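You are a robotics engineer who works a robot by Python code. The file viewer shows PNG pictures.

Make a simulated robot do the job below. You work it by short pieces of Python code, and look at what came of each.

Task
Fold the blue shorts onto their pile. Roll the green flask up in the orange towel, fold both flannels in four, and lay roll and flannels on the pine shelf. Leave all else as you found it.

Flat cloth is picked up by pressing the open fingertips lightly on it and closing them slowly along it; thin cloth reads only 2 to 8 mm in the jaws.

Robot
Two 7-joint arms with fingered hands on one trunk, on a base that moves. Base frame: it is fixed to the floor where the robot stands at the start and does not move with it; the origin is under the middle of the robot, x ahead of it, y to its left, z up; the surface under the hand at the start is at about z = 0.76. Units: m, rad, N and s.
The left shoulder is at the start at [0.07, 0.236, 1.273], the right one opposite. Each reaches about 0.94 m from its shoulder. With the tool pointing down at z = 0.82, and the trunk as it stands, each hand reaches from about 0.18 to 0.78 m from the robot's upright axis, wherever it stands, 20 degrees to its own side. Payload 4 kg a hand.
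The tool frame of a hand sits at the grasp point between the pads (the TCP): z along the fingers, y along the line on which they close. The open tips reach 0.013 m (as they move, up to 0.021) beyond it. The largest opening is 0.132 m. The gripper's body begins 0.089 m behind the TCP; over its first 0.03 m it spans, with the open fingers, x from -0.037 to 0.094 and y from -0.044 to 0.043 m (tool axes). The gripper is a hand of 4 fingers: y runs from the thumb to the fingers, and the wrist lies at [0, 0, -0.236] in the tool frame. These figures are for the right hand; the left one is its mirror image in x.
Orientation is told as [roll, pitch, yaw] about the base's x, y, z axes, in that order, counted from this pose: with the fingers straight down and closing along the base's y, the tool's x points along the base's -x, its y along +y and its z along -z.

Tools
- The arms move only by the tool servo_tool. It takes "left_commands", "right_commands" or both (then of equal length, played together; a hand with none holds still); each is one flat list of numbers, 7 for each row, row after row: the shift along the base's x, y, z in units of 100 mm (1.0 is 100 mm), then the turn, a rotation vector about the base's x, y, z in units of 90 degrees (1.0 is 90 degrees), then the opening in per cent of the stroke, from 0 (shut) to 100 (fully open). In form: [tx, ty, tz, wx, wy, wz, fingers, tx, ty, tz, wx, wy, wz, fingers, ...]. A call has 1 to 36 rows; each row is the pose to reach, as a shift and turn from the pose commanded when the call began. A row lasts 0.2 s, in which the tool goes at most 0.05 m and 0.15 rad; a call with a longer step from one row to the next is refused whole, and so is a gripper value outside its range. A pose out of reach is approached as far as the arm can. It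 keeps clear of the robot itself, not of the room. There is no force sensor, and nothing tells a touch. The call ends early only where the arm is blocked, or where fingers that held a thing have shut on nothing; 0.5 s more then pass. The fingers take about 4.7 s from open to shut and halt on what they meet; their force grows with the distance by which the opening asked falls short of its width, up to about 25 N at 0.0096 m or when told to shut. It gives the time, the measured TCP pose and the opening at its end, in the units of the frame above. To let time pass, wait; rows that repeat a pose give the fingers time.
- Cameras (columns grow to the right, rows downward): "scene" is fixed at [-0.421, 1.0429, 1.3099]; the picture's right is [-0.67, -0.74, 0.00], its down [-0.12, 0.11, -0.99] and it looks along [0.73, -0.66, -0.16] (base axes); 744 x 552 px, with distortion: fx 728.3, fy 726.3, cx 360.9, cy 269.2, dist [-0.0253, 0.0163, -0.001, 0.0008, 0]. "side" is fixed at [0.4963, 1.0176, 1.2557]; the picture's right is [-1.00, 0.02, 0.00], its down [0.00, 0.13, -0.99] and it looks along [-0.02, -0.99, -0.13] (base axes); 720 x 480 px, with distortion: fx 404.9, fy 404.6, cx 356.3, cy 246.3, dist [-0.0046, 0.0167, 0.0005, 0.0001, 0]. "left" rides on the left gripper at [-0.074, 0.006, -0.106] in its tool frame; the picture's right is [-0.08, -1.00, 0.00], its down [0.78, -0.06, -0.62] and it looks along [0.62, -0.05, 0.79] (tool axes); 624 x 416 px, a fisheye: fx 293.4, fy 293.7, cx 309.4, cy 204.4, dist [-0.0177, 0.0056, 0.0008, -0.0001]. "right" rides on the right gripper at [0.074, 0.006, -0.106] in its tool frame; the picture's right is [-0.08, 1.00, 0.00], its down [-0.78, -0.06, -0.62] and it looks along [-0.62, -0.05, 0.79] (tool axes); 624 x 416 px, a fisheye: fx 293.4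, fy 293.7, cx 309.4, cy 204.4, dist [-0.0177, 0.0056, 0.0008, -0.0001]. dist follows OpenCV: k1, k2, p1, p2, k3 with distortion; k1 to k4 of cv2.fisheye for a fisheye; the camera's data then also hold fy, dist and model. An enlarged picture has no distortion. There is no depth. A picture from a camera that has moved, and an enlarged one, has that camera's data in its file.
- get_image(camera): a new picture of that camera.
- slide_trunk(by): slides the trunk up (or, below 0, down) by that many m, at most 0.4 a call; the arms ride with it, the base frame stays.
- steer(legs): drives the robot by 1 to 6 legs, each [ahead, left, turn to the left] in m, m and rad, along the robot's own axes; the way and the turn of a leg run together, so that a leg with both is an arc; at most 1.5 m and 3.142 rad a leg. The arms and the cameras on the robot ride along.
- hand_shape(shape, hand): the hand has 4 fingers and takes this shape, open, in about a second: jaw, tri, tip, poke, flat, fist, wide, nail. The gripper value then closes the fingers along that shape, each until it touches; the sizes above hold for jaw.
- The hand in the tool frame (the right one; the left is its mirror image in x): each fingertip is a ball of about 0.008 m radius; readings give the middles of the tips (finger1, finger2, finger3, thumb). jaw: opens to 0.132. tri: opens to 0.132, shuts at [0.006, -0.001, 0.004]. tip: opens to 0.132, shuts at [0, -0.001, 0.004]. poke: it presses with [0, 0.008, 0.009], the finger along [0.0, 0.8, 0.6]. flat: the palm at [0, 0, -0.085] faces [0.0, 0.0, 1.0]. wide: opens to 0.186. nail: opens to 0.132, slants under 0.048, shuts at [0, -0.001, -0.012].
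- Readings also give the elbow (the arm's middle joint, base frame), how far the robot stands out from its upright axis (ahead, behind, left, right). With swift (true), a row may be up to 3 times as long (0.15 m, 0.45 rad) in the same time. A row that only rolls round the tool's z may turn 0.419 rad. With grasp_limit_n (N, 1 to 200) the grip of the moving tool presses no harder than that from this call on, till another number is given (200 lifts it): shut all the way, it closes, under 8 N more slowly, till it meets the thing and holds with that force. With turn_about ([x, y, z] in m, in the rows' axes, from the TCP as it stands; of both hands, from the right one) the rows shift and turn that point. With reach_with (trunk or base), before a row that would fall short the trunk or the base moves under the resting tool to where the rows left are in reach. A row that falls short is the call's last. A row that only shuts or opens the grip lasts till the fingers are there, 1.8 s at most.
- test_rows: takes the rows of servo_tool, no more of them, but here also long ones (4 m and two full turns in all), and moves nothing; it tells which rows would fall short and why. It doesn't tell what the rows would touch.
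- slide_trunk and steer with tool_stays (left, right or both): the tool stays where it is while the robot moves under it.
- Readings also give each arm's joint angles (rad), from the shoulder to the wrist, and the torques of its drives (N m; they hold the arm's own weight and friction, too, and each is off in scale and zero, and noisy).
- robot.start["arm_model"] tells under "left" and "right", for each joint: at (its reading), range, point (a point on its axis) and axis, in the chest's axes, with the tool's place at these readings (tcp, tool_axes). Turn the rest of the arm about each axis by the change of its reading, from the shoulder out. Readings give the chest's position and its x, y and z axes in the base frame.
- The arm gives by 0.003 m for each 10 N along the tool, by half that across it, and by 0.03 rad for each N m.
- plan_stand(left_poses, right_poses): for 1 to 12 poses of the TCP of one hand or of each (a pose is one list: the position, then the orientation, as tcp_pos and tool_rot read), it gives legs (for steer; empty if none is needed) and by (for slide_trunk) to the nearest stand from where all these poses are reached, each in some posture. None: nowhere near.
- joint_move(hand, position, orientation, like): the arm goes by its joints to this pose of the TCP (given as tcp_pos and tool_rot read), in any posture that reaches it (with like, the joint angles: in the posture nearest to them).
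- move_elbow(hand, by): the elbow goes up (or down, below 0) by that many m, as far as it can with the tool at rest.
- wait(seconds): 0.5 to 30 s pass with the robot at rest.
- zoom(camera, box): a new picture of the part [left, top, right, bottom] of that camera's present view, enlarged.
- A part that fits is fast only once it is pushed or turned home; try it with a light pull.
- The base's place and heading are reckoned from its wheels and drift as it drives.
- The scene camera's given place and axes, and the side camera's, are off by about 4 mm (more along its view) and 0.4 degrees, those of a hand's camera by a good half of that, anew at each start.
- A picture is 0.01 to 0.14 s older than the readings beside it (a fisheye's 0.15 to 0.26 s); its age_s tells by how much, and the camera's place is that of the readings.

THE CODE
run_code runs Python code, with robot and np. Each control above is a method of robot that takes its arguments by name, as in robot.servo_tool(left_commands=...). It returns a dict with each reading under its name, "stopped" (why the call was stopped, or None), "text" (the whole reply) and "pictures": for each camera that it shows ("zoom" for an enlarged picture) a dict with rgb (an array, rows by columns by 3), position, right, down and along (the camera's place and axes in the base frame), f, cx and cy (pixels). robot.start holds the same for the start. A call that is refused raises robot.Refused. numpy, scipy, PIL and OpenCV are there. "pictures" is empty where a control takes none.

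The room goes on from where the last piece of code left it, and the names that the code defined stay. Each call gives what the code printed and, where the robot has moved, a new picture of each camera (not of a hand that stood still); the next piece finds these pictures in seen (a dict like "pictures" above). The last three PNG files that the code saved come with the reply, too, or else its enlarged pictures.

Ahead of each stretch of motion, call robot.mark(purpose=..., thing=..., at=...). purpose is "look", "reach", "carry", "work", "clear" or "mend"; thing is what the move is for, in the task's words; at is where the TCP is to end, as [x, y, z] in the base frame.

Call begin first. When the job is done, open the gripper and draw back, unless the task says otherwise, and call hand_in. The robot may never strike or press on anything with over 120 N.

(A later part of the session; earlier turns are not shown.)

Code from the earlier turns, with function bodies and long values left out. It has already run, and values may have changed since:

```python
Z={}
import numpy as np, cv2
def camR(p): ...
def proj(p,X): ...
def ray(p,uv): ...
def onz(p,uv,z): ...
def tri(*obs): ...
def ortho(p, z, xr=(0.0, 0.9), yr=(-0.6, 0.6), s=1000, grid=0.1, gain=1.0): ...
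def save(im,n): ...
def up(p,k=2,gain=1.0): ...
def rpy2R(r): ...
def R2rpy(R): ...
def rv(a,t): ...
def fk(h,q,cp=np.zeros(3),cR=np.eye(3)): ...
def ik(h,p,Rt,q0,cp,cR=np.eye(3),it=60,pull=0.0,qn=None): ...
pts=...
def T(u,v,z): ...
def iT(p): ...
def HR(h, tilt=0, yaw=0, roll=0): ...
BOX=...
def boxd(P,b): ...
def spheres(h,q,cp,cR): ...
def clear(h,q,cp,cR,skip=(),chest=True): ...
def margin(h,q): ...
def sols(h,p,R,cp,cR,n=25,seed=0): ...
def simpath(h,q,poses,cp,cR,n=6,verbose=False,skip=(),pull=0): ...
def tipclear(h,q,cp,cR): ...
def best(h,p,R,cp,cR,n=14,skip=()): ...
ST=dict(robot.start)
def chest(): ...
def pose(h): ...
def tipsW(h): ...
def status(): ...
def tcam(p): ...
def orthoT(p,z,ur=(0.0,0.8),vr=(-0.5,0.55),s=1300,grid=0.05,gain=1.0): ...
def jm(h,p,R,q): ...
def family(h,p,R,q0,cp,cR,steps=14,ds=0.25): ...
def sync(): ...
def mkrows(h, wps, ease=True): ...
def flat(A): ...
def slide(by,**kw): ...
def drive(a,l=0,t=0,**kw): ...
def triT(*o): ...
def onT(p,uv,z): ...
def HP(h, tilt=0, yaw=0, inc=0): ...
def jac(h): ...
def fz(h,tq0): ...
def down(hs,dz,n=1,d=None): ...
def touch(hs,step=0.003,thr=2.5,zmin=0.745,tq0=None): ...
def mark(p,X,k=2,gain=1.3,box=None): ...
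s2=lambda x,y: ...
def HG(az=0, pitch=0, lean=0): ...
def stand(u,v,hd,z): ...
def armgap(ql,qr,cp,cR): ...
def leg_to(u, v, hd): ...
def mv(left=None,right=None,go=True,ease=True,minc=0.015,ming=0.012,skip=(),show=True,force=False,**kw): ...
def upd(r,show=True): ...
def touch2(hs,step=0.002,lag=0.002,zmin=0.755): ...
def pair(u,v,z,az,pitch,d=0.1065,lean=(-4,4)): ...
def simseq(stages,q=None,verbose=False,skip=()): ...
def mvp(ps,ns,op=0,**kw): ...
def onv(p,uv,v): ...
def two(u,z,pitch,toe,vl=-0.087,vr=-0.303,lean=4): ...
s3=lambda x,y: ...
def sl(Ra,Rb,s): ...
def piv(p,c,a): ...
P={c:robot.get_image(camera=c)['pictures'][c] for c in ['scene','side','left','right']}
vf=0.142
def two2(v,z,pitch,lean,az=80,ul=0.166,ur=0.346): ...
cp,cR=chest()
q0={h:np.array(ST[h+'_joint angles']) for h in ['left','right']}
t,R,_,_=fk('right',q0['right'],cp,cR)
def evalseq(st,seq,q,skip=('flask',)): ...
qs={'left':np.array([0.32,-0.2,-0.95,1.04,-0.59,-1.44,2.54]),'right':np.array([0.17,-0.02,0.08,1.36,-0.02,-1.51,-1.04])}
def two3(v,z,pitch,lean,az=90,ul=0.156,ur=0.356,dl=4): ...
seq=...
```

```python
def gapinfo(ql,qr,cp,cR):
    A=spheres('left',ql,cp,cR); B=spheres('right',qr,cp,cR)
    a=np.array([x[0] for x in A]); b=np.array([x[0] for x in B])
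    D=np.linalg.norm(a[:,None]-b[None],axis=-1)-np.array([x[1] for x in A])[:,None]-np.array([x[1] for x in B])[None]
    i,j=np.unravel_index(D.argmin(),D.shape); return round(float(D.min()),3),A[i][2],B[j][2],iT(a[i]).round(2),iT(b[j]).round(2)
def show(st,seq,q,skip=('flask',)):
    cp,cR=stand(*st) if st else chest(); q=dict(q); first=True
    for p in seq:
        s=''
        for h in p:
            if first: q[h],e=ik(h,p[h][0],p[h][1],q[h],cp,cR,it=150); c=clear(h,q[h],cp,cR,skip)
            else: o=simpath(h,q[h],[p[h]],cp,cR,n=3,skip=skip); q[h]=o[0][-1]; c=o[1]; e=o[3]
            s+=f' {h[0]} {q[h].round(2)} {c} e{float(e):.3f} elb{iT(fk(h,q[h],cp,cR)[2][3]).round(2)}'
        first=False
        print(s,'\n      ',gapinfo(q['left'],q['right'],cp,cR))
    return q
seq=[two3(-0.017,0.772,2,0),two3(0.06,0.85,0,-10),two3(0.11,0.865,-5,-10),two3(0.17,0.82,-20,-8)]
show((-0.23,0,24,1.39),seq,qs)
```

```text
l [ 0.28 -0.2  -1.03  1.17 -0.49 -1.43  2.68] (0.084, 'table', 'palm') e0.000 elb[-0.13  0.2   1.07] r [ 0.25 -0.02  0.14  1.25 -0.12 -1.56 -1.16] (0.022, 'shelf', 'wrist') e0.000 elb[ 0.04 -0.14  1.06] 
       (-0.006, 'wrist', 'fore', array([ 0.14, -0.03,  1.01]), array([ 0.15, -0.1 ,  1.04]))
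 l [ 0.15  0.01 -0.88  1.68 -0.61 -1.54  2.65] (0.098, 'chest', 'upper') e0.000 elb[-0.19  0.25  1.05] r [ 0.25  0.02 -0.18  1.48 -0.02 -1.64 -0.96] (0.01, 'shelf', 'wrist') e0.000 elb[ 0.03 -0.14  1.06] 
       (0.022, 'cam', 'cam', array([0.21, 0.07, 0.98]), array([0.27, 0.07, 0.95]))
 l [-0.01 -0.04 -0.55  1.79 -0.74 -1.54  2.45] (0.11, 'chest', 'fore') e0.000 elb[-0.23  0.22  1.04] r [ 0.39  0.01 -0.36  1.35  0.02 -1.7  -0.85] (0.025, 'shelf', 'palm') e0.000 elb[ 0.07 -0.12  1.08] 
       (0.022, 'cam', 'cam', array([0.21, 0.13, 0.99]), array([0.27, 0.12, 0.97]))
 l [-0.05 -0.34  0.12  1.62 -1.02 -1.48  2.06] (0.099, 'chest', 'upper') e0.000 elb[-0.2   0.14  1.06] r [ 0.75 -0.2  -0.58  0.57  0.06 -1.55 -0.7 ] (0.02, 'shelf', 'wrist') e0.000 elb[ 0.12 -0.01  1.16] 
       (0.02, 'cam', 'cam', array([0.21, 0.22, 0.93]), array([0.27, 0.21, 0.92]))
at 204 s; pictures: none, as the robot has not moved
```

```python
def two4(v,z,pitch,lean,azl=90,azr=90,ul=0.34,ur=0.172): return {'left':(T(ul,v,z),HG(azl,pitch,lean)),'right':(T(ur,v,z),HG(azr,pitch*np.sign(azr),lean*np.sign(azr)))}
seq=[two3(-0.017,0.772,2,0,dl=3,ul=0.153,ur=0.353),two3(0.02,0.81,0,-8,dl=3,ul=0.153,ur=0.353),two3(0.06,0.85,0,-14,dl=3,ul=0.153,ur=0.353),two3(0.11,0.865,-5,-14,dl=3,ul=0.153,ur=0.353),two3(0.17,0.82,-15,-10,dl=3,ul=0.153,ur=0.353)]
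for st in [(-0.2,-0.05,24,1.39),(-0.2,-0.08,27,1.39),(-0.2,-0.08,33,1.39),(-0.2,-0.05,30,1.39),(-0.2,-0.12,35,1.39)]:
    print(st,evalseq(st,seq,qs))
print('swapped')
for azr in [90,-90]:
  seq=[two4(-0.017,0.772,2,0,azr=azr,ur=0.172 if azr>0 else 0.16),two4(0.02,0.81,0,-8,azr=azr),two4(0.06,0.85,0,-12,azr=azr),two4(0.11,0.865,-5,-12,azr=azr),two4(0.17,0.82,-25,-10,azr=azr)]
  qs2={'left':np.array([0.6,0.1,-0.7,0.9,-0.5,-1.5,2.4]),'right':np.array([0.0,0.2,-0.3,1.7,0.5,-1.5,-1.2 if azr>0 else 2.0])}
  for st in [(-0.2,0.04,0,1.39),(-0.2,0.04,8,1.39),(-0.2,0.0,8,1.39),(-0.2,0.04,-8,1.39)]:
    print(azr,st,evalseq(st,seq,qs2))
```

```text
(-0.2, -0.05, 24, 1.39) ((0.022, 'shelf', 'wrist'), 0.1, 0.0, 0.012, {'left': array([-0.1 , -0.3 ,  0.19,  1.73, -1.13, -1.49,  2.08]), 'right': array([ 0.68, -0.24, -0.64,  0.67,  0.11, -1.52, -0.66])})
(-0.2, -0.08, 27, 1.39) ((0.022, 'shelf', 'wrist'), 0.07, 0.0, 0.012, {'left': array([-0.03, -0.33,  0.26,  1.66, -1.18, -1.53,  2.03]), 'right': array([ 0.75, -0.27, -0.6 ,  0.54,  0.12, -1.47, -0.63])})
(-0.2, -0.08, 33, 1.39) ((0.022, 'shelf', 'wrist'), 0.12, 0.0, 0.012, {'left': array([ 0.01, -0.28,  0.11,  1.58, -1.17, -1.5 ,  2.09]), 'right': array([ 0.64, -0.13, -0.56,  0.79,  0.12, -1.58, -0.62])})
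(-0.2, -0.05, 30, 1.39) ((0.022, 'shelf', 'wrist'), 0.14, 0.0, 0.008, {'left': array([-0.06, -0.26,  0.05,  1.65, -1.12, -1.48,  2.12]), 'right': array([ 0.59, -0.11, -0.59,  0.88,  0.1 , -1.61, -0.63])})
(-0.2, -0.12, 35, 1.39) ((0.022, 'shelf', 'wrist'), 0.11, 0.0, 0.012, {'left': array([ 0.1 , -0.29,  0.21,  1.5 , -1.24, -1.53,  2.05]), 'right': array([ 0.76, -0.21, -0.52,  0.55,  0.13, -1.49, -0.61])})
swapped
90 (-0.2, 0.04, 0, 1.39) ((0.041, 'shelf', 'wrist'), 0.08, 0.0, -0.069, {'left': array([ 0.25, -0.3 ,  0.55,  1.39, -0.93, -1.46,  2.05]), 'right': array([ 0.43, -0.32, -1.39,  1.01,  0.41, -1.81, -0.71])})
90 (-0.2, 0.04, 8, 1.39) ((0.043, 'shelf', 'wrist'), 0.0, 0.004, -0.07, {'left': array([ 0.31, -0.2 ,  0.27,  1.22, -1.03, -1.34,  2.29]), 'right': array([ 0.43, -0.2 , -1.32,  1.15,  0.41, -1.87, -0.65])})
90 (-0.2, 0.0, 8, 1.39) ((0.041, 'shelf', 'wrist'), 0.06, 0.0, -0.072, {'left': array([ 0.33, -0.24,  0.44,  1.23, -0.99, -1.43,  2.1 ]), 'right': array([ 0.45, -0.34, -1.31,  0.94,  0.44, -1.81, -0.68])})
90 (-0.2, 0.04, -8, 1.39) ((0.041, 'shelf', 'wrist'), 0.0, 0.006, -0.079, {'left': array([ 0.25, -0.35,  0.8 ,  1.52, -0.93, -1.53,  1.92]), 'right': array([ 0.41, -0.4 , -1.36,  0.95, -0.  , -1.75, -0.44])})
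-90 (-0.2, 0.04, 0, 1.39) ((0.041, 'shelf', 'wrist'), 0.08, 0.0, -0.069, {'left': array([ 0.25, -0.3 ,  0.55,  1.39, -0.93, -1.46,  2.05]), 'right': array([ 0.43, -0.32, -1.38,  1.01,  0.38, -1.81,  2.45])})
-90 (-0.2, 0.04, 8, 1.39) ((0.043, 'shelf', 'wrist'), 0.0, 0.004, -0.07, {'left': array([ 0.31, -0.2 ,  0.27,  1.22, -1.03, -1.34,  2.29]), 'right': array([ 0.43, -0.19, -1.32,  1.15,  0.38, -1.87,  2.51])})
-90 (-0.2, 0.0, 8, 1.39) ((0.041, 'shelf', 'wrist'), 0.06, 0.0, -0.072, {'left': array([ 0.33, -0.24,  0.44,  1.23, -0.99, -1.43,  2.1 ]), 'right': array([ 0.45, -0.34, -1.3 ,  0.94,  0.41, -1.81,  2.48])})
-90 (-0.2, 0.04, -8, 1.39) ((0.041, 'shelf', 'wrist'), 0.0, 0.006, -0.079, {'left': array([ 0.25, -0.35,  0.8 ,  1.52, -0.93, -1.53,  1.92]), 'right': array([ 0.41, -0.4 , -1.36,  0.95, -0.  , -1.75,  2.71])})
at 204 s; pictures: none, as the robot has not moved
```

```python
S1=(-0.2,-0.08,33,1.39)
def fl(v,z,pitch,lean,az=84,dl=3): return two3(v,z,pitch,lean,az=az,ul=0.158,ur=0.353,dl=dl)
seqA=[{'right':(T(0.27,0.0,0.83),HG(45,0))}]
seqB=[
 {'left':(T(0.30,0.42,1.19),HP('left',80,0)),'right':(T(0.31,-0.09,0.85),HG(84,0,-6))},
 {'left':(T(0.46,0.36,1.212),HP('left',90,0))},
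 {'left':(T(0.574,0.3585,1.212),HP('left',90,0))},
 {'left':(T(0.574,0.3585,1.235),HP('left',90,0))},
 {'left':(T(0.33,0.32,1.22),HP('left',80,0))},
 {'left':(T(0.25,0.26,1.08),HP('left',50,0))},
 {'left':(T(0.25,0.18,0.90),HP('left',15,0))},
 {'left':(T(0.256,vf,0.781),HP('left',0,0))},
 {'left':(T(0.24,vf-0.02,0.86),HP('left',0,0))},
 fl(-0.017,0.772,2,0),fl(0.02,0.81,0,-8),fl(0.06,0.85,0,-14),fl(0.11,0.865,-5,-14),fl(0.17,0.82,-15,-10),
 {'right':(T(0.30,0.0,0.90),HG(60,10))},{'left':(T(0.256,0.12,0.83),HG(90,10))},{'left':(T(0.256,0.45,0.83),HG(90,20))}]
q=simseq([(None,seqA),(S1,seqB)],skip=('flask',))
print(leg_to(*S1[:3]), {k:v for k,v in ST.items() if 'stands' in k})
```

```text
stand None {'left': array([0.124, 0.586, 1.113]), 'right': array([0.301, 0.03 , 0.774])}
    r [ 0.01  0.05 -0.19  1.72  0.33 -1.73 -0.5 ] (0.07, 'shelf', 'wrist') m0.28 e0.0 gap 0.456
stand (-0.2, -0.08, 33, 1.39) {'left': array([0.06 , 0.553, 1.115]), 'right': array([ 0.296, -0.003,  0.831])}
    l [ 0.31  0.46 -0.12  1.88 -0.67 -0.39  2.33] (0.18, 'rodL', 'palm') m0.23 e0.0 r [-0.16  0.08  0.02  1.93  0.1  -1.69 -0.99] (0.063, 'shelf', 'wrist') m0.28 e0.0 gap 0.418
    l [ 0.57  0.14 -0.35  1.46 -0.34 -0.28  1.98] (0.078, 'shelf', 'palm') m0.54 e0.0 gap 0.381
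    l [ 0.9  -0.05 -0.41  0.86 -0.27 -0.07  1.89] (0.063, 'rodL', 'palm') m0.35 e0.0 gap 0.366
    l [ 0.91 -0.04 -0.4   0.9  -0.28 -0.12  1.9 ] (0.065, 'rodL', 'palm') m0.35 e0.0 gap 0.371
    l [ 0.33  0.29 -0.25  2.02 -0.59 -0.66  2.26] (0.075, 'rodL', 'palm') m0.42 e0.0 gap 0.354
    l [ 0.33  0.32 -0.34  2.1  -1.21 -1.03  2.84] (0.139, 'chest', 'fore') m0.16 e0.0 gap 0.287
    l [ 0.47 -0.02 -0.52  1.41 -1.47 -1.34  3.  ] (0.09, 'shelf', 'cam') m0.0 e0.011 gap 0.192
    l [ 0.65 -0.15 -0.76  0.78 -1.03 -1.17  2.7 ] (0.093, 'table', 'palm') m0.05 e0.0 gap 0.148
    l [ 0.47 -0.31 -0.29  1.04 -1.46 -1.7   2.86] (0.074, 'chest', 'upper') m0.0 e0.0 gap 0.129
    l [ 0.36 -0.14 -1.04  1.19 -1.04 -1.35  2.96] (0.076, 'chest', 'upper') m0.04 e0.0 r [ 0.14 -0.04  0.1   1.41  0.08 -1.56 -1.06] (0.024, 'shelf', 'wrist') m0.33 e0.0 gap 0.01
    l [ 0.31  0.01 -0.98  1.49 -1.12 -1.34  3.  ] (0.09, 'chest', 'upper') m0.01 e0.0 r [ 0.13  0.05 -0.17  1.52  0.17 -1.58 -0.9 ] (0.022, 'shelf', 'wrist') m0.37 e0.0 gap 0.015
    l [ 0.26  0.1  -0.86  1.7  -1.22 -1.35  3.  ] (0.108, 'chest', 'fore') m0.0 e0.0 r [ 0.2   0.12 -0.38  1.58  0.23 -1.63 -0.76] (0.03, 'shelf', 'wrist') m0.38 e0.0 gap 0.023
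    l [ 0.21  0.09 -0.58  1.72 -1.47 -1.27  3.  ] (0.112, 'chest', 'fore') m0.0 e0.003 r [ 0.37  0.08 -0.52  1.41  0.24 -1.71 -0.67] (0.043, 'shelf', 'palm') m0.3 e0.0 gap 0.022
    l [ 0.28  0.16 -0.45  1.47 -1.44 -0.99  2.81] (0.121, 'chest', 'fore') m0.01 e0.0 r [ 0.66 -0.15 -0.54  0.74  0.21 -1.58 -0.61] (0.029, 'shelf', 'wrist') m0.25 e0.0 gap 0.015
    r [-0.04  0.04 -0.15  1.96  0.44 -1.77 -0.74] (0.032, 'shelf', 'wrist') m0.23 e0.0 gap 0.145
    l [ 0.64 -0.23 -0.78  0.87 -1.22 -1.44  2.96] (0.089, 'chest', 'upper') m0.0 e0.0 gap 0.005
    l [ 0.92  0.15 -0.92  0.64 -0.94 -1.06  2.47] (0.098, 'chest', 'upper') m0.07 e0.0 gap 0.281
(-0.011491560700526917, -0.08680043787640221, 0.15573736337618493) {'stands out': [0.62, 0.29, 0.61, 0.29]}
at 204 s; pictures: none, as the robot has not moved
```

```python
robot.mark(purpose='reach',thing='green flask',at=[float(x) for x in T(0.574,0.3585,1.212)])
r=mv(left=[(T(0.135,0.575,1.115),None,57,2),(T(0.28,0.43,1.185),HP('left',78,0),68,7),(T(0.43,0.362,1.212),HP('left',90,0),76,5)],
     right=[(T(0.30,0.03,0.795),None,80,2),(T(0.305,-0.03,0.835),HG(50,0,-4),62,6),(T(0.32,-0.08,0.84),HG(84,0,-6),45,6)])
```

```text
left rows 14 maxstep 0.044 0.110 sim [ 0.38  0.15 -0.29  1.73 -0.21 -0.43  1.91] (0.093, 'shelf', 'palm') 0.15 0.0
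right rows 14 maxstep 0.015 0.134 sim [-0.02  0.04  0.09  1.77  0.01 -1.65 -1.14] (0.057, 'shelf', 'wrist') 0.29 0.0
t 208.3 base [-0.2318, -0.0191, 0.505] chest(T) [-0.229 -0.     1.39 ]
left T [0.4291 0.3624 1.2112] open 0.098 q [ 0.37  0.16 -0.29  1.74 -0.22 -0.44  1.91] (0.095, 'shelf', 'palm') tq [24.33, -0.39, 1.59, 5.76, 0.54, 1.04, -0.02]
right T [ 0.3194 -0.0808  0.8404] open 0.0586 q [-0.03  0.06  0.06  1.78  0.08 -1.66 -1.18] (0.063, 'shelf', 'wrist') tq [7.43, 2.48, 0.72, 6.03, 0.11, -0.06, 0.0]
at 208 s; pictures: scene, right, left, side
```

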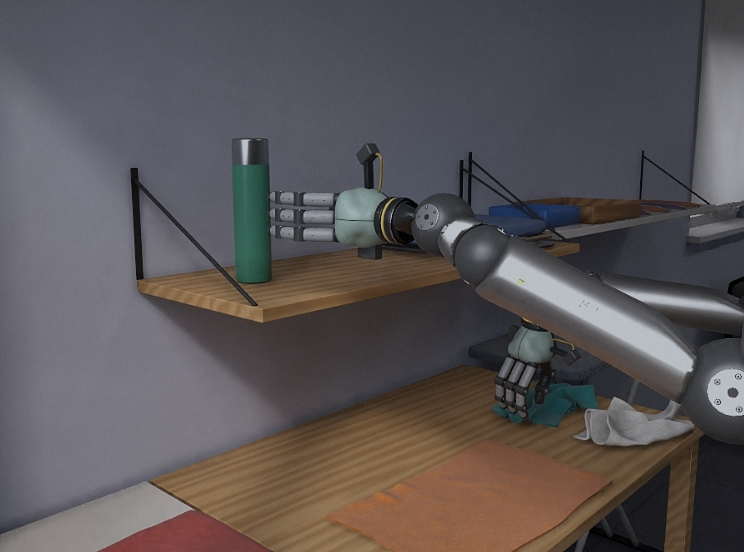

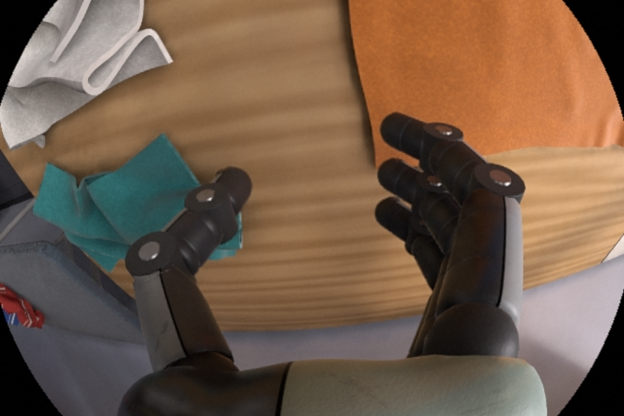

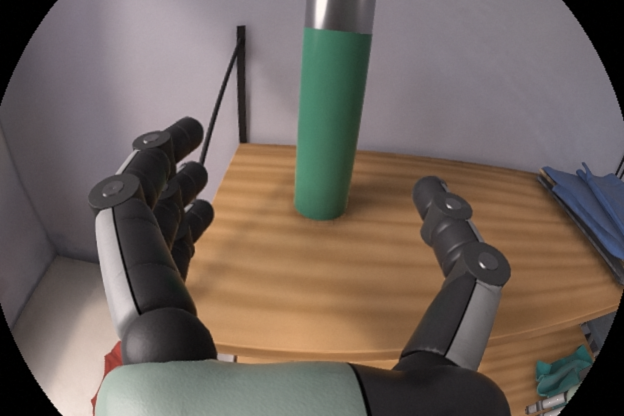

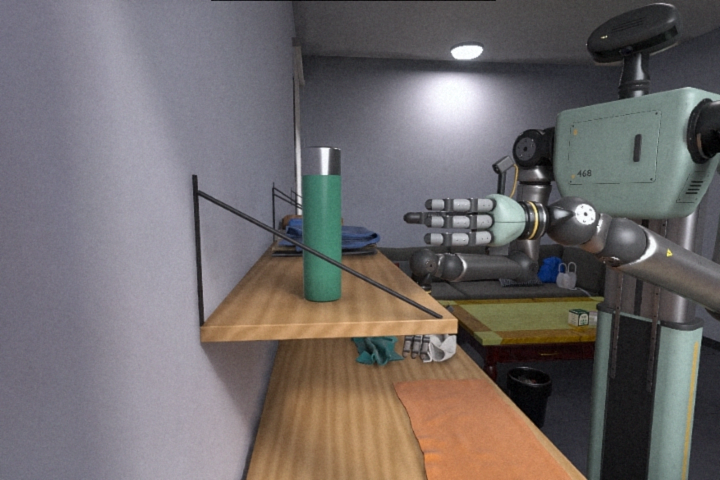

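```python
L=seen['left']; S=seen['side']
im=L['rgb'].astype(float); g=im[...,1]-0.5*(im[...,0]+im[...,2])
tc=tcam(L)
for row in [45,80,120,160,195]:
    xs=np.where(g[row,270:400]>12)[0]+270; a,b=xs.min()-0.5,xs.max()+0.5
    d1=ray(tc,(a,row)); d2=ray(tc,(b,row))
    d1=np.array(d1[1] if isinstance(d1,tuple) else d1); d2=np.array(d2[1] if isinstance(d2,tuple) else d2)
    a1,a2=np.arctan2(d1[1],d1[0]),np.arctan2(d2[1],d2[0])
    D=0.567-tc['position'][0]
    print(row,a,b,'v at u=.567:',round(tc['position'][1]+D*np.tan((a1+a2)/2),4),'dia',round(2*D*np.sin((a1-a2)/2),4))
print('bottom front',onT(L,[(320,220)],1.09),onT(L,[(320,220)],1.10))
Z=robot.zoom(camera='side',box=[280,135,470,315])['pictures']['zoom']
pts=[[0.567,0.3585,1.09],[0.567,0.3585,1.10],[0.567,0.3585,1.315],[0.567,0.3585,1.325]]+[list(x) for x in iT(tipsW('left'))]
save(mark(Z,pts,2,1.2),'z1')
```

```text
Traceback (most recent call last):
  File "code105", line 8, in <module>
    a1,a2=np.arctan2(d1[1],d1[0]),np.arctan2(d2[1],d2[0])
                     ~~^^^
IndexError: index 1 is out of bounds for axis 0 with size 1
at 208 s; pictures: none, as the robot has not moved
```

```python
L=robot.get_image(camera='left')['pictures']['left']
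im=L['rgb'].astype(float); g=im[...,1]-0.5*(im[...,0]+im[...,2])
tc=tcam(L)
for row in [45,80,120,160,195]:
    xs=np.where(g[row,270:400]>12)[0]+270; a,b=xs.min()-0.5,xs.max()+0.5
    d1,d2=ray(tc,[(a,row),(b,row)])
    a1,a2=np.arctan2(d1[1],d1[0]),np.arctan2(d2[1],d2[0])
    D=0.567-tc['position'][0]
    print(row,a,b,'v at u=.567:',round(tc['position'][1]+D*np.tan((a1+a2)/2),4),'dia',round(2*D*np.sin((a1-a2)/2),4))
print('bottom front',onT(L,[(320,220)],1.09),onT(L,[(320,220)],1.10))
Z=robot.zoom(camera='side',box=[280,135,470,315])['pictures']['zoom']
pts=[[0.567,0.3585,1.09],[0.567,0.3585,1.10],[0.567,0.3585,1.315],[0.567,0.3585,1.325]]+[list(x) for x in iT(tipsW('left'))]
save(mark(Z,pts,2,1.2),'z1')
```

```text
45 301.5 367.5 v at u=.567: 0.3457 dia 0.0522
80 299.5 363.5 v at u=.567: 0.3451 dia 0.0527
120 297.5 357.5 v at u=.567: 0.3448 dia 0.0524
160 295.5 351.5 v at u=.567: 0.3443 dia 0.0527
195 293.5 345.5 v at u=.567: 0.3441 dia 0.053
bottom front [0.545  0.3426 1.09  ] [0.5337 0.3439 1.1   ]
at 208 s; pictures: z1.png
```

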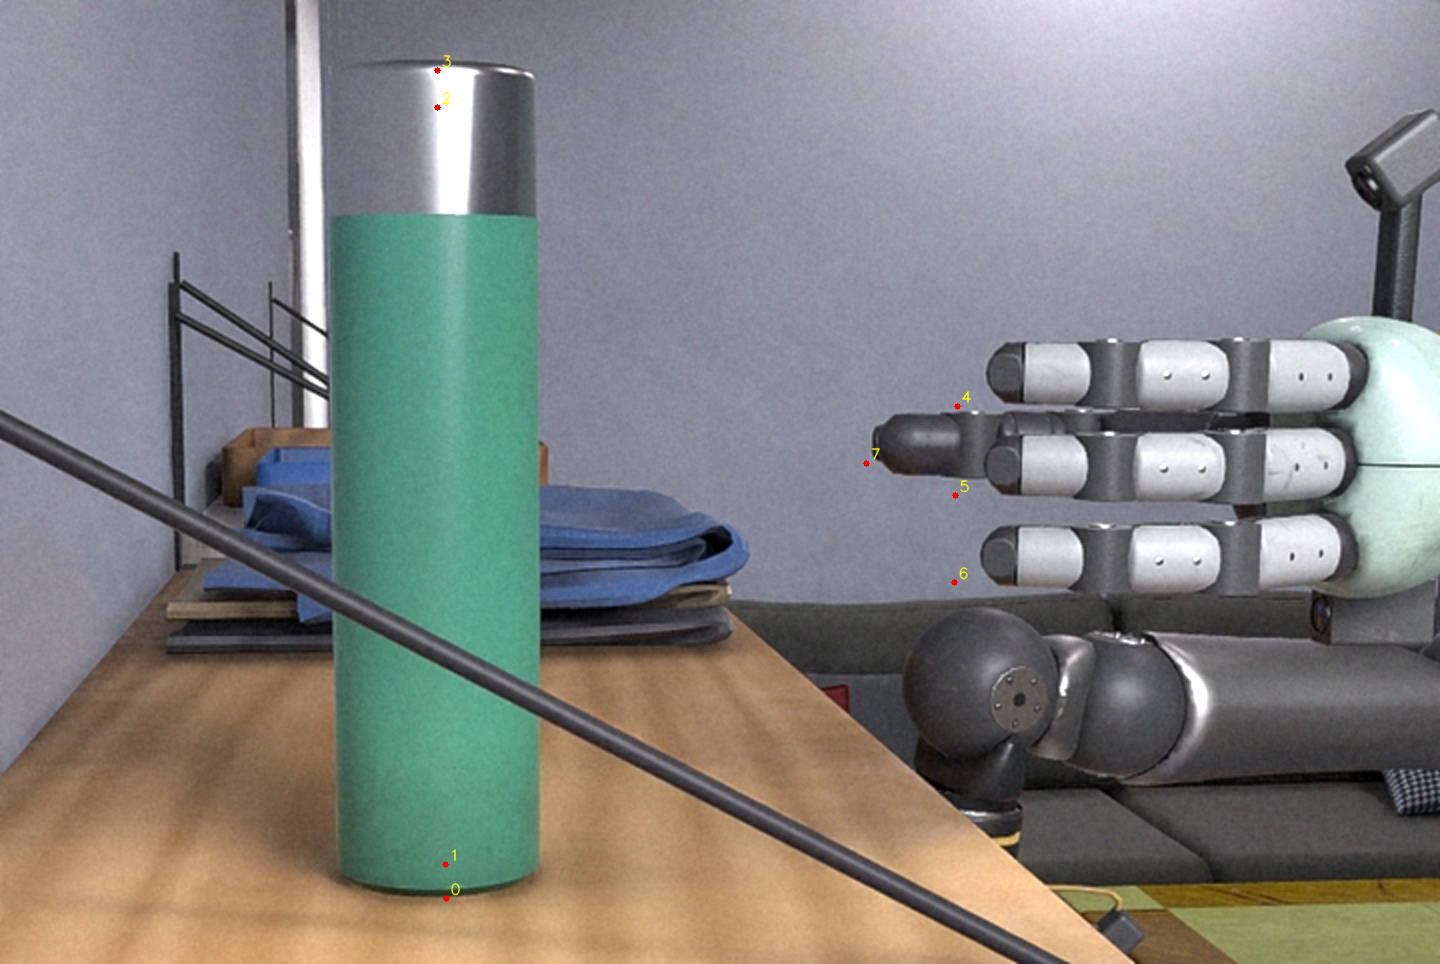

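```python
save(mark(L,iT(tipsW('left')),2,1.2),'l0')
robot.mark(purpose='reach',thing='green flask',at=[float(x) for x in T(0.583,0.3445,1.203)])
r=mv(left=[(T(0.51,0.346,1.204),None,72,3),(T(0.583,0.3445,1.203),None,62,4)],skip=('flask',))
L=robot.get_image(camera='left')['pictures']['left']
save(mark(L,list(iT(tipsW('left')))+[[0.577,0.3445,1.203],[0.577,0.3445,1.09]],2,1.2),'l')
Z=robot.zoom(camera='side',box=[280,135,470,315])['pictures']['zoom']
save(up(Z,1,1.2),'z1')
```

```text
left rows 7 maxstep 0.035 0.000 sim [ 0.77 -0.06 -0.37  1.03 -0.12 -0.18  1.81] (0.058, 'shelf', 'palm') 0.35 0.0
t 210.2 base [-0.2318, -0.0191, 0.505] chest(T) [-0.228 -0.     1.39 ]
left T [0.5822 0.3437 1.2028] open 0.0826 q [ 0.76 -0.06 -0.35  1.05 -0.13 -0.19  1.78] (0.021, 'flask', 'palm') tq [32.92, -3.7, 0.92, 6.44, 0.46, 0.98, -0.03]
right T [ 0.3195 -0.0811  0.8402] open 0.0586 q [-0.03  0.06  0.06  1.78  0.08 -1.66 -1.18] (0.063, 'shelf', 'wrist') tq [7.85, 1.63, 0.98, 5.62, 0.11, 0.03, -0.03]
at 210 s; pictures: scene, left, side, l0.png, l.png, z1.png
```

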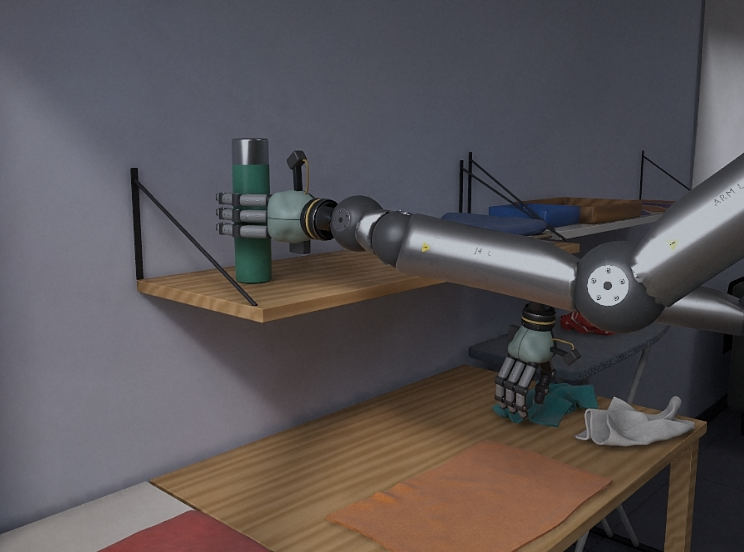

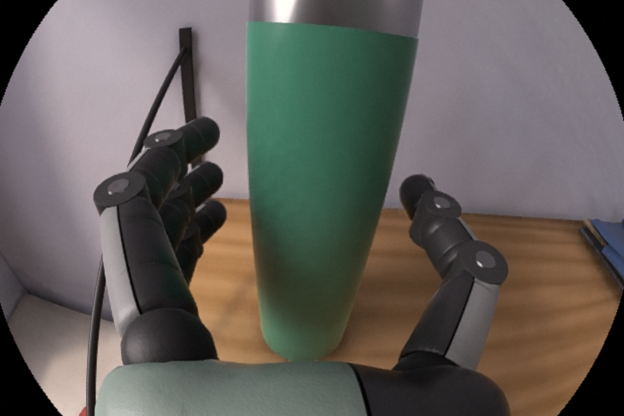

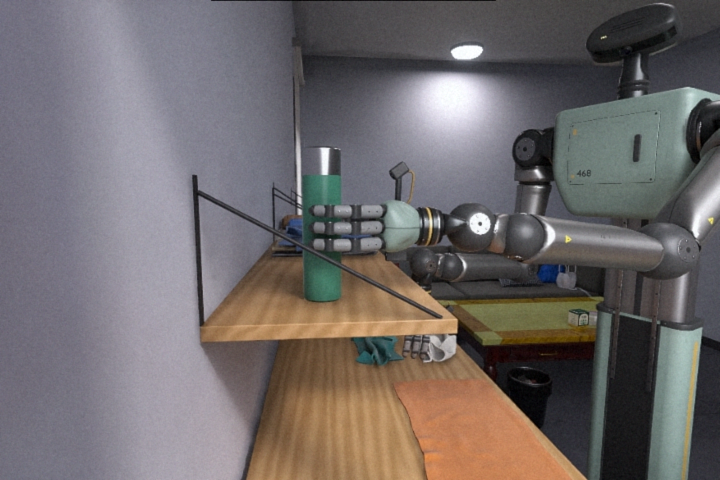

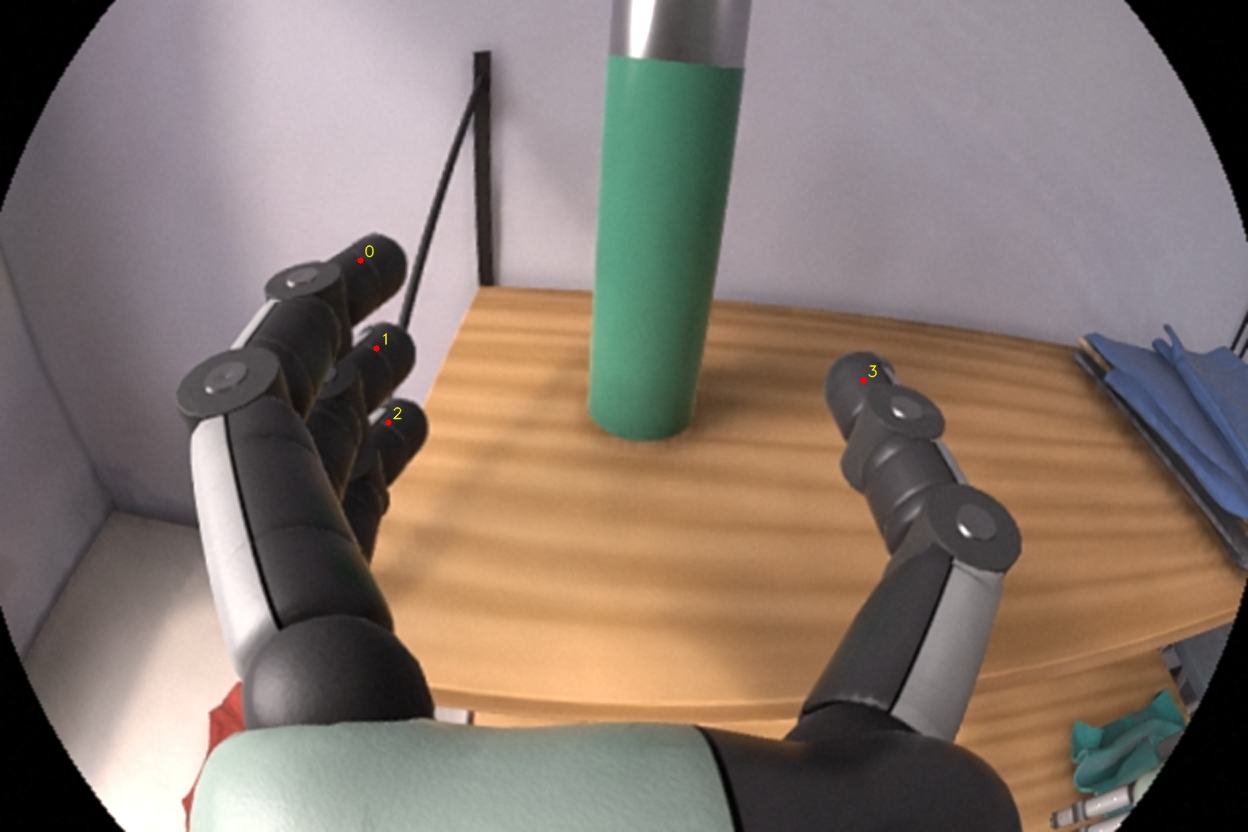

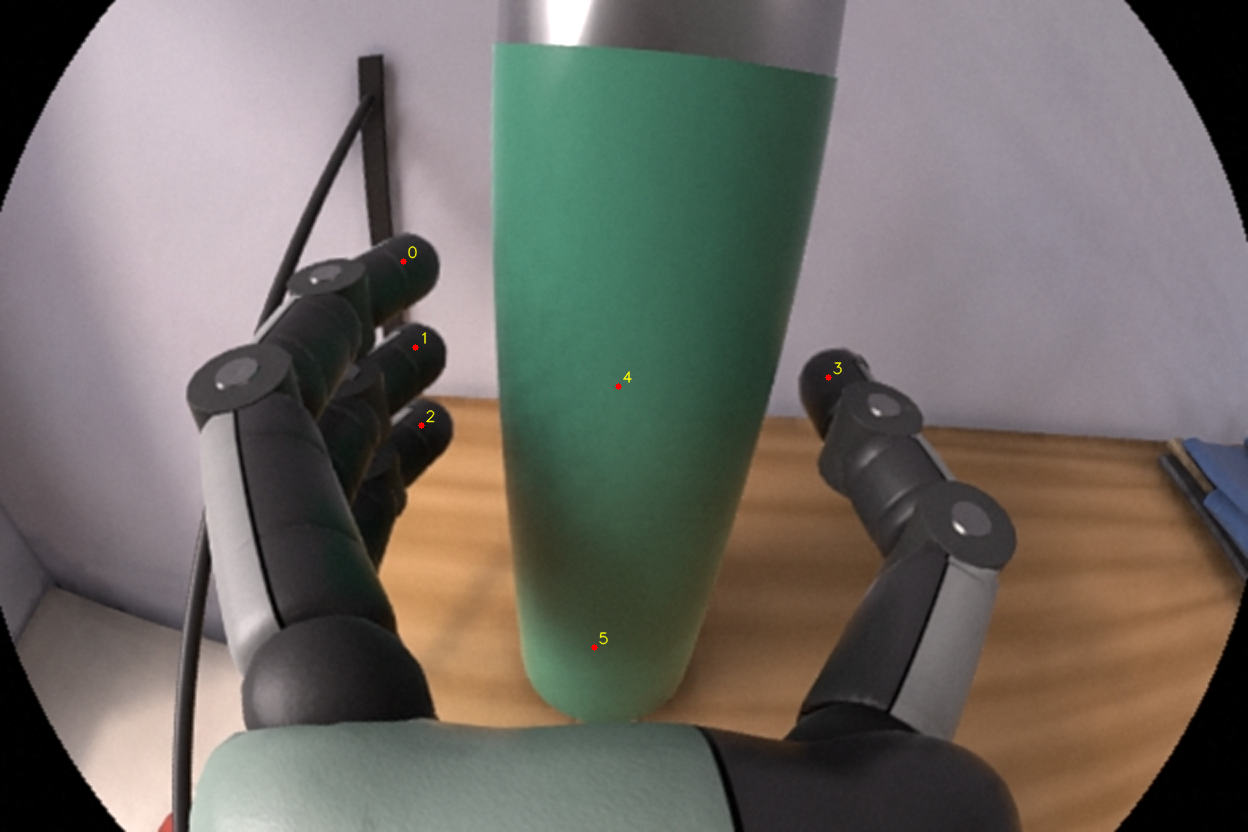

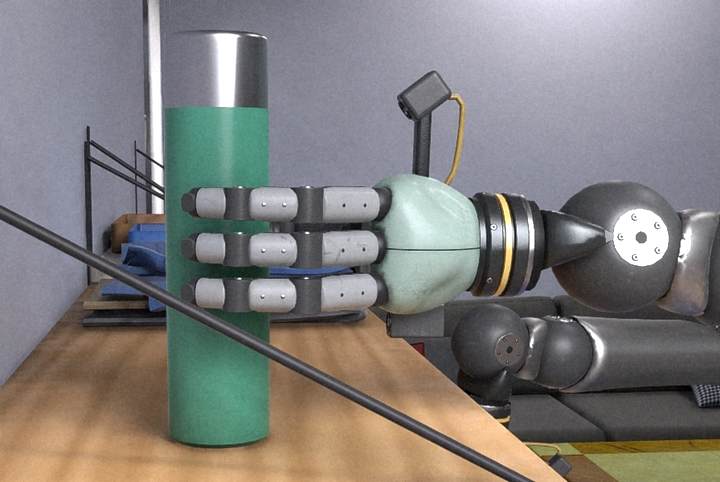

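```python
r=mv(left=[(T(0.585,0.3425,1.203),None,45,3),(None,None,25,3),(None,None,0,1)],skip=('flask',),show=False)
print(ST['left_opening'],np.array(ST['left_fingertips']).round(4)); tqa=np.array(ST['left_joint torques'])
if ST['left_opening']>0.04:
    BOX.pop('flask',None)
    robot.mark(purpose='carry',thing='green flask',at=[float(x) for x in T(0.256,vf,0.781)])
    r=mv(left=[(T(0.58,0.342,1.225),None,0,3)])
    print(ST['left_opening'],np.array(ST['left_fingertips']).round(4),fz('left',tqa))
Z=robot.zoom(camera='side',box=[280,125,470,315])['pictures']['zoom']
save(up(Z,2,1.2),'z1')
```

```text
left rows 7 maxstep 0.001 0.000 sim [ 0.77 -0.07 -0.34  1.02 -0.12 -0.18  1.78] (0.058, 'shelf', 'palm') 0.33 0.0
0.0478 [[-0.0222  0.0322  0.0047]
 [-0.0007  0.0321  0.0052]
 [ 0.023   0.0315  0.0049]
 [-0.0003 -0.0319  0.0031]]
left rows 3 maxstep 0.011 0.000 sim [ 0.77 -0.06 -0.34  1.09 -0.13 -0.25  1.8 ] (0.064, 'shelf', 'palm') 0.33 0.0
t 214.4 base [-0.2318, -0.0191, 0.505] chest(T) [-0.227 -0.     1.39 ]
left T [0.5797 0.3415 1.2249] open 0.0475 q [ 0.77 -0.05 -0.36  1.11 -0.13 -0.25  1.82] (0.081, 'shelf', 'palm') tq [35.8, -4.67, 1.3, 7.24, 0.59, 1.55, -0.03]
right T [ 0.3197 -0.081   0.8401] open 0.0586 q [-0.03  0.06  0.06  1.78  0.08 -1.66 -1.18] (0.062, 'shelf', 'wrist') tq [7.88, 2.07, 0.97, 5.81, 0.1, 0.07, -0.05]
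0.0475 [[-0.0222  0.0322  0.0047]
 [-0.0007  0.0321  0.0052]
 [ 0.023   0.0315  0.0049]
 [-0.0003 -0.0319  0.0031]] -2.1162533309314107
at 214 s; pictures: scene, left, side, z1.png
```

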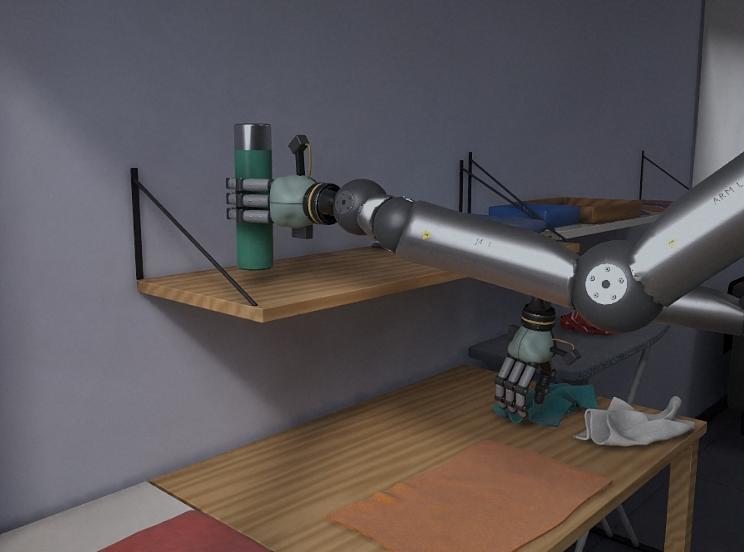

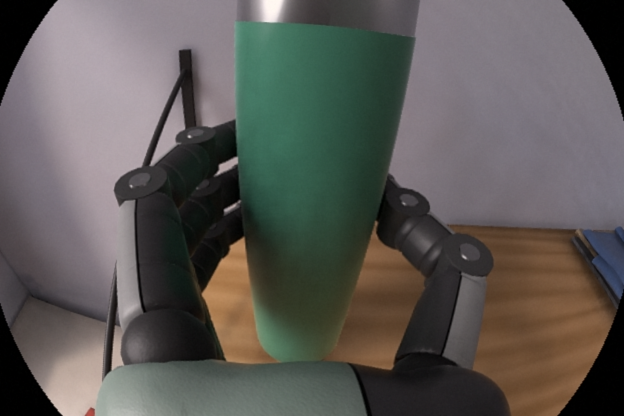

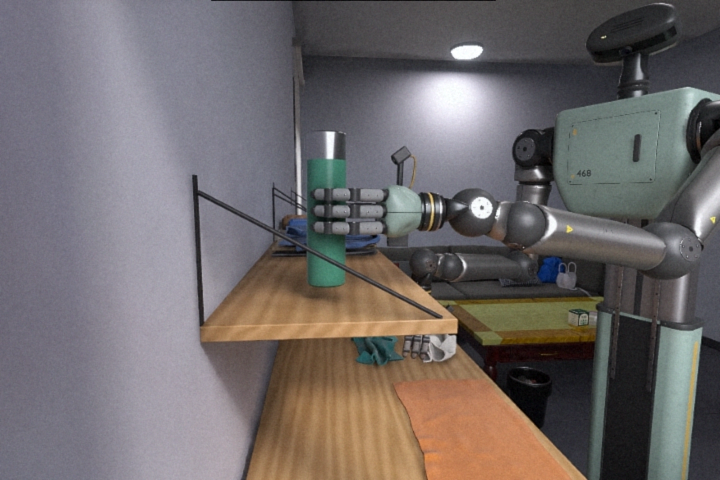

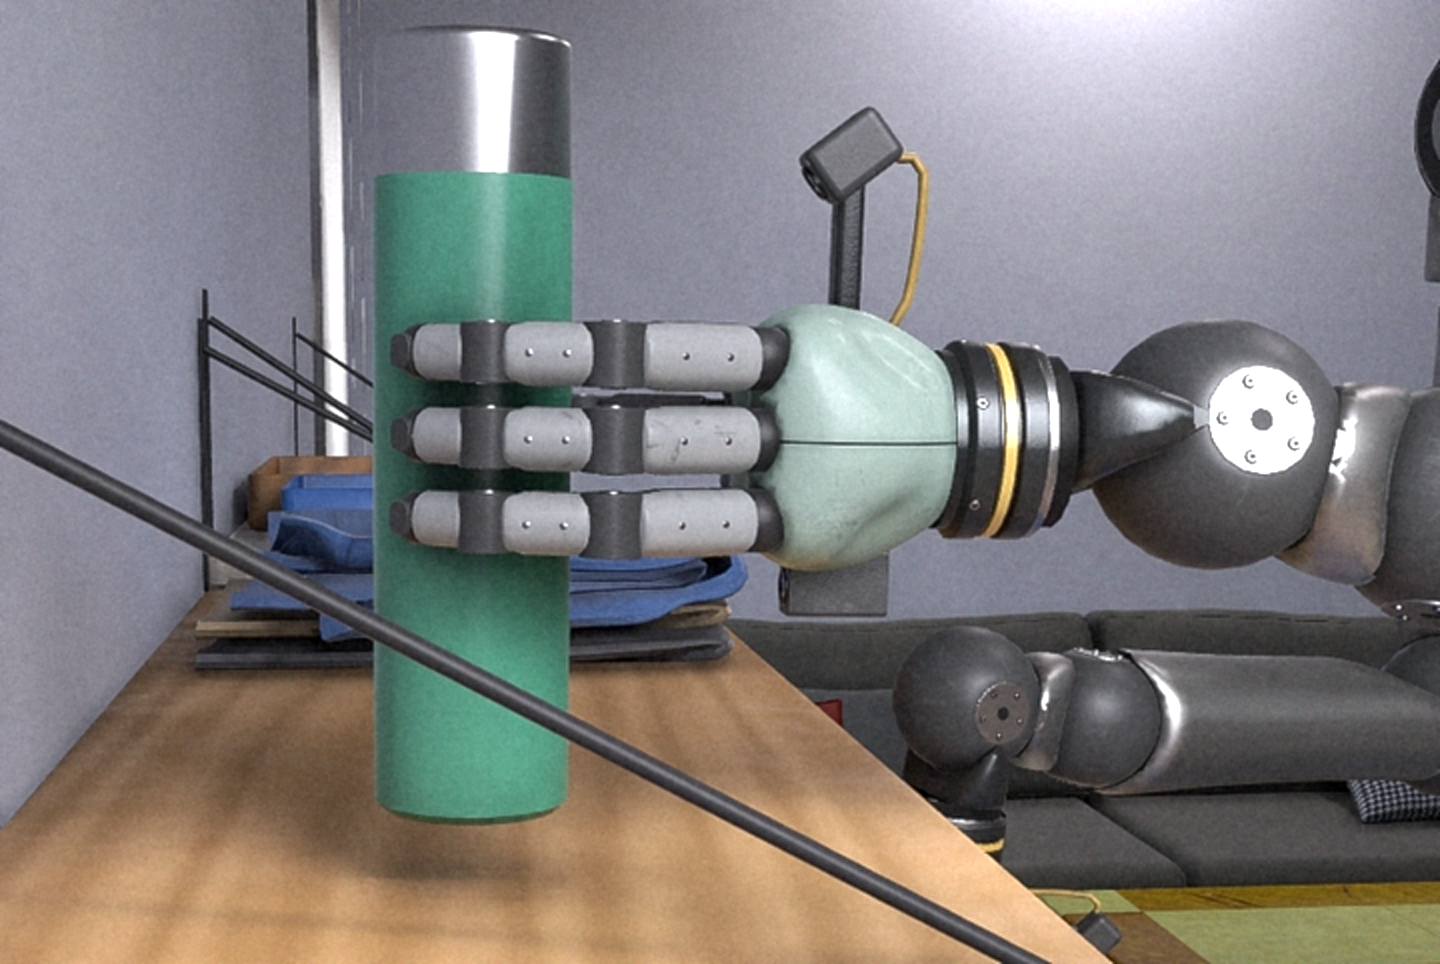

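```python
vf=0.14
r=mv(left=[(T(0.36,0.315,1.22),HP('left',85,0),0,7),(T(0.255,0.25,1.08),HP('left',50,0),0,6),(T(0.25,0.175,0.90),HP('left',14,0),0,6),(T(0.254,vf,0.795),HG(89,0),0,5)])
if r:
    L=robot.get_image(camera='left')['pictures']['left']; Rr=robot.get_image(camera='right')['pictures']['right']
    Z=robot.zoom(camera='scene',box=[320,380,640,552])['pictures']['zoom']
    save(up(Z,2,1.5),'z1'); save(up(L,2,1.1),'l')
    Z2=robot.zoom(camera='side',box=[370,330,600,480])['pictures']['zoom']; save(up(Z2,2,1.2),'z2')
```

```text
left rows 24 maxstep 0.042 0.126 sim [ 0.41 -0.2  -0.54  1.04 -0.53 -1.48  2.23] (0.079, 'chest', 'fore') 0.2 0.0
TEST ["left hand would fall short: row 21, 22, 23, 24 (row 21: the arm would meet the robot's body; short by 0.019 m and 0.035 rad; another posture of the arm reaches the last pose; with reach_with the robot looks for a place from which the rows are in reach)"]
NOT RUN
at 214 s; pictures: scene, side
```

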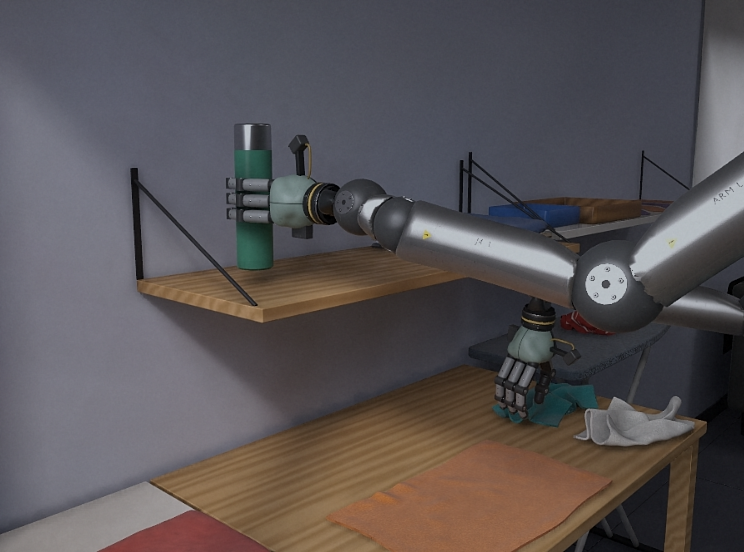

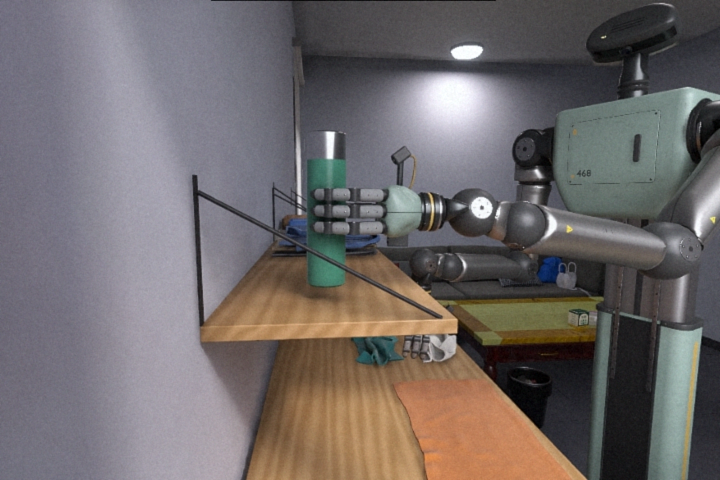

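```python
cands={
'A':[(T(0.36,0.33,1.22),HP('left',85,0),0,7),(T(0.255,0.31,1.08),HP('left',50,0),0,6),(T(0.25,0.27,0.88),HP('left',10,0),0,7),(T(0.254,vf,0.795),HG(89,0),0,6),(T(0.254,vf,0.775),HG(89,0),0,2)],
'B':[(T(0.36,0.30,1.22),HP('left',85,10),0,7),(T(0.255,0.22,1.08),HP('left',50,15),0,6),(T(0.25,0.16,0.88),HP('left',10,8),0,7),(T(0.254,vf,0.795),HG(89,0),0,5),(T(0.254,vf,0.775),HG(89,0),0,2)],
'C':[(T(0.36,0.315,1.22),HP('left',85,0),0,7),(T(0.255,0.25,1.08),HP('left',50,0),0,6),(T(0.25,0.175,0.90),HP('left',14,0,6),0,6),(T(0.254,vf,0.795),HG(89,-10),0,5),(T(0.254,vf,0.775),HG(89,-10),0,2)],
'D':[(T(0.34,0.315,1.22),HP('left',75,0),0,7),(T(0.255,0.25,1.08),HP('left',35,0),0,6),(T(0.25,0.175,0.90),HP('left',5,0),0,6),(T(0.254,vf,0.795),HG(89,0),0,5),(T(0.254,vf,0.775),HG(89,0),0,2)],
'E':[(T(0.34,0.33,1.21),HP('left',88,0),0,7),(T(0.255,0.28,1.02),HP('left',70,0),0,6),(T(0.25,0.20,0.87),HP('left',30,0),0,6),(T(0.254,vf,0.795),HG(89,0),0,6),(T(0.254,vf,0.775),HG(89,0),0,2)],
}
for k,w in cands.items():
    print(k); t=mv(left=w,go=False)
print(t.keys())
```

```text
A
left rows 28 maxstep 0.042 0.126 sim [ 0.62 -0.16 -0.75  0.79 -0.98 -1.2   2.79] (0.08, 'shelf', 'palm') 0.0 0.022
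TEST ['left hand would fall short: row 15, 16, 17, 18, 19, 20, 21 (row 15: joint 5, 7 at its end (1 is at the shoulder); short by 0.019 m and 0.087 rad; another posture of the arm reaches the last pose; with reach_with the robot looks for a place from which the rows are in reach)']
B
left rows 27 maxstep 0.043 0.127 sim [ 0.62 -0.16 -0.75  0.79 -0.98 -1.2   2.79] (0.08, 'shelf', 'palm') 0.0 0.021
TEST ['left hand would fall short: row 15, 16, 17, 18, 19, 20, 21, 22 (row 15: joint 5, 7 at its end (1 is at the shoulder); short by 0.02 m and 0.087 rad; another posture of the arm reaches the last pose; with reach_with the robot looks for a place from which the rows are in reach)']
C
left rows 26 maxstep 0.042 0.126 sim [ 0.39 -0.23 -0.34  0.96 -0.57 -1.39  2.1 ] (0.079, 'chest', 'fore') 0.15 0.0
TEST ["left hand would fall short: row 21, 22, 23, 24, 25, 26 (row 21: the arm would meet the robot's body; short by 0.012 m and 0.035 rad; another posture of the arm reaches the last pose; with reach_with the robot looks for a place from which the rows are in reach)"]
D
left rows 26 maxstep 0.046 0.137 sim [ 0.44 -0.2  -0.58  0.96 -0.52 -1.4   2.25] (0.049, 'chest', 'fore') 0.0 0.003
TEST ['left hand would fall short: row 10, 11, 12, 13, 14, 15, 16, 17, 18, 19, 20, 21, 22, 23, 24, 25, 26 (row 10: joint 5, 7 at its end (1 is at the shoulder); short by 0.005 m and 0.035 rad; another posture of the arm reaches the last pose; with reach_with the robot looks for a place from which the rows are in reach)']
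E
left rows 27 maxstep 0.046 0.132 sim [ 0.35 -0.26 -0.57  1.01  0.13 -1.44  1.63] (0.078, 'chest', 'upper') 0.14 0.0
TEST ['every row is in reach']
dict_keys(['stopped', 'text', 'every row is in reach', 'left fingertips at the last pose, as now bent (base frame)', 'pictures'])
at 214 s; pictures: scene, side
```

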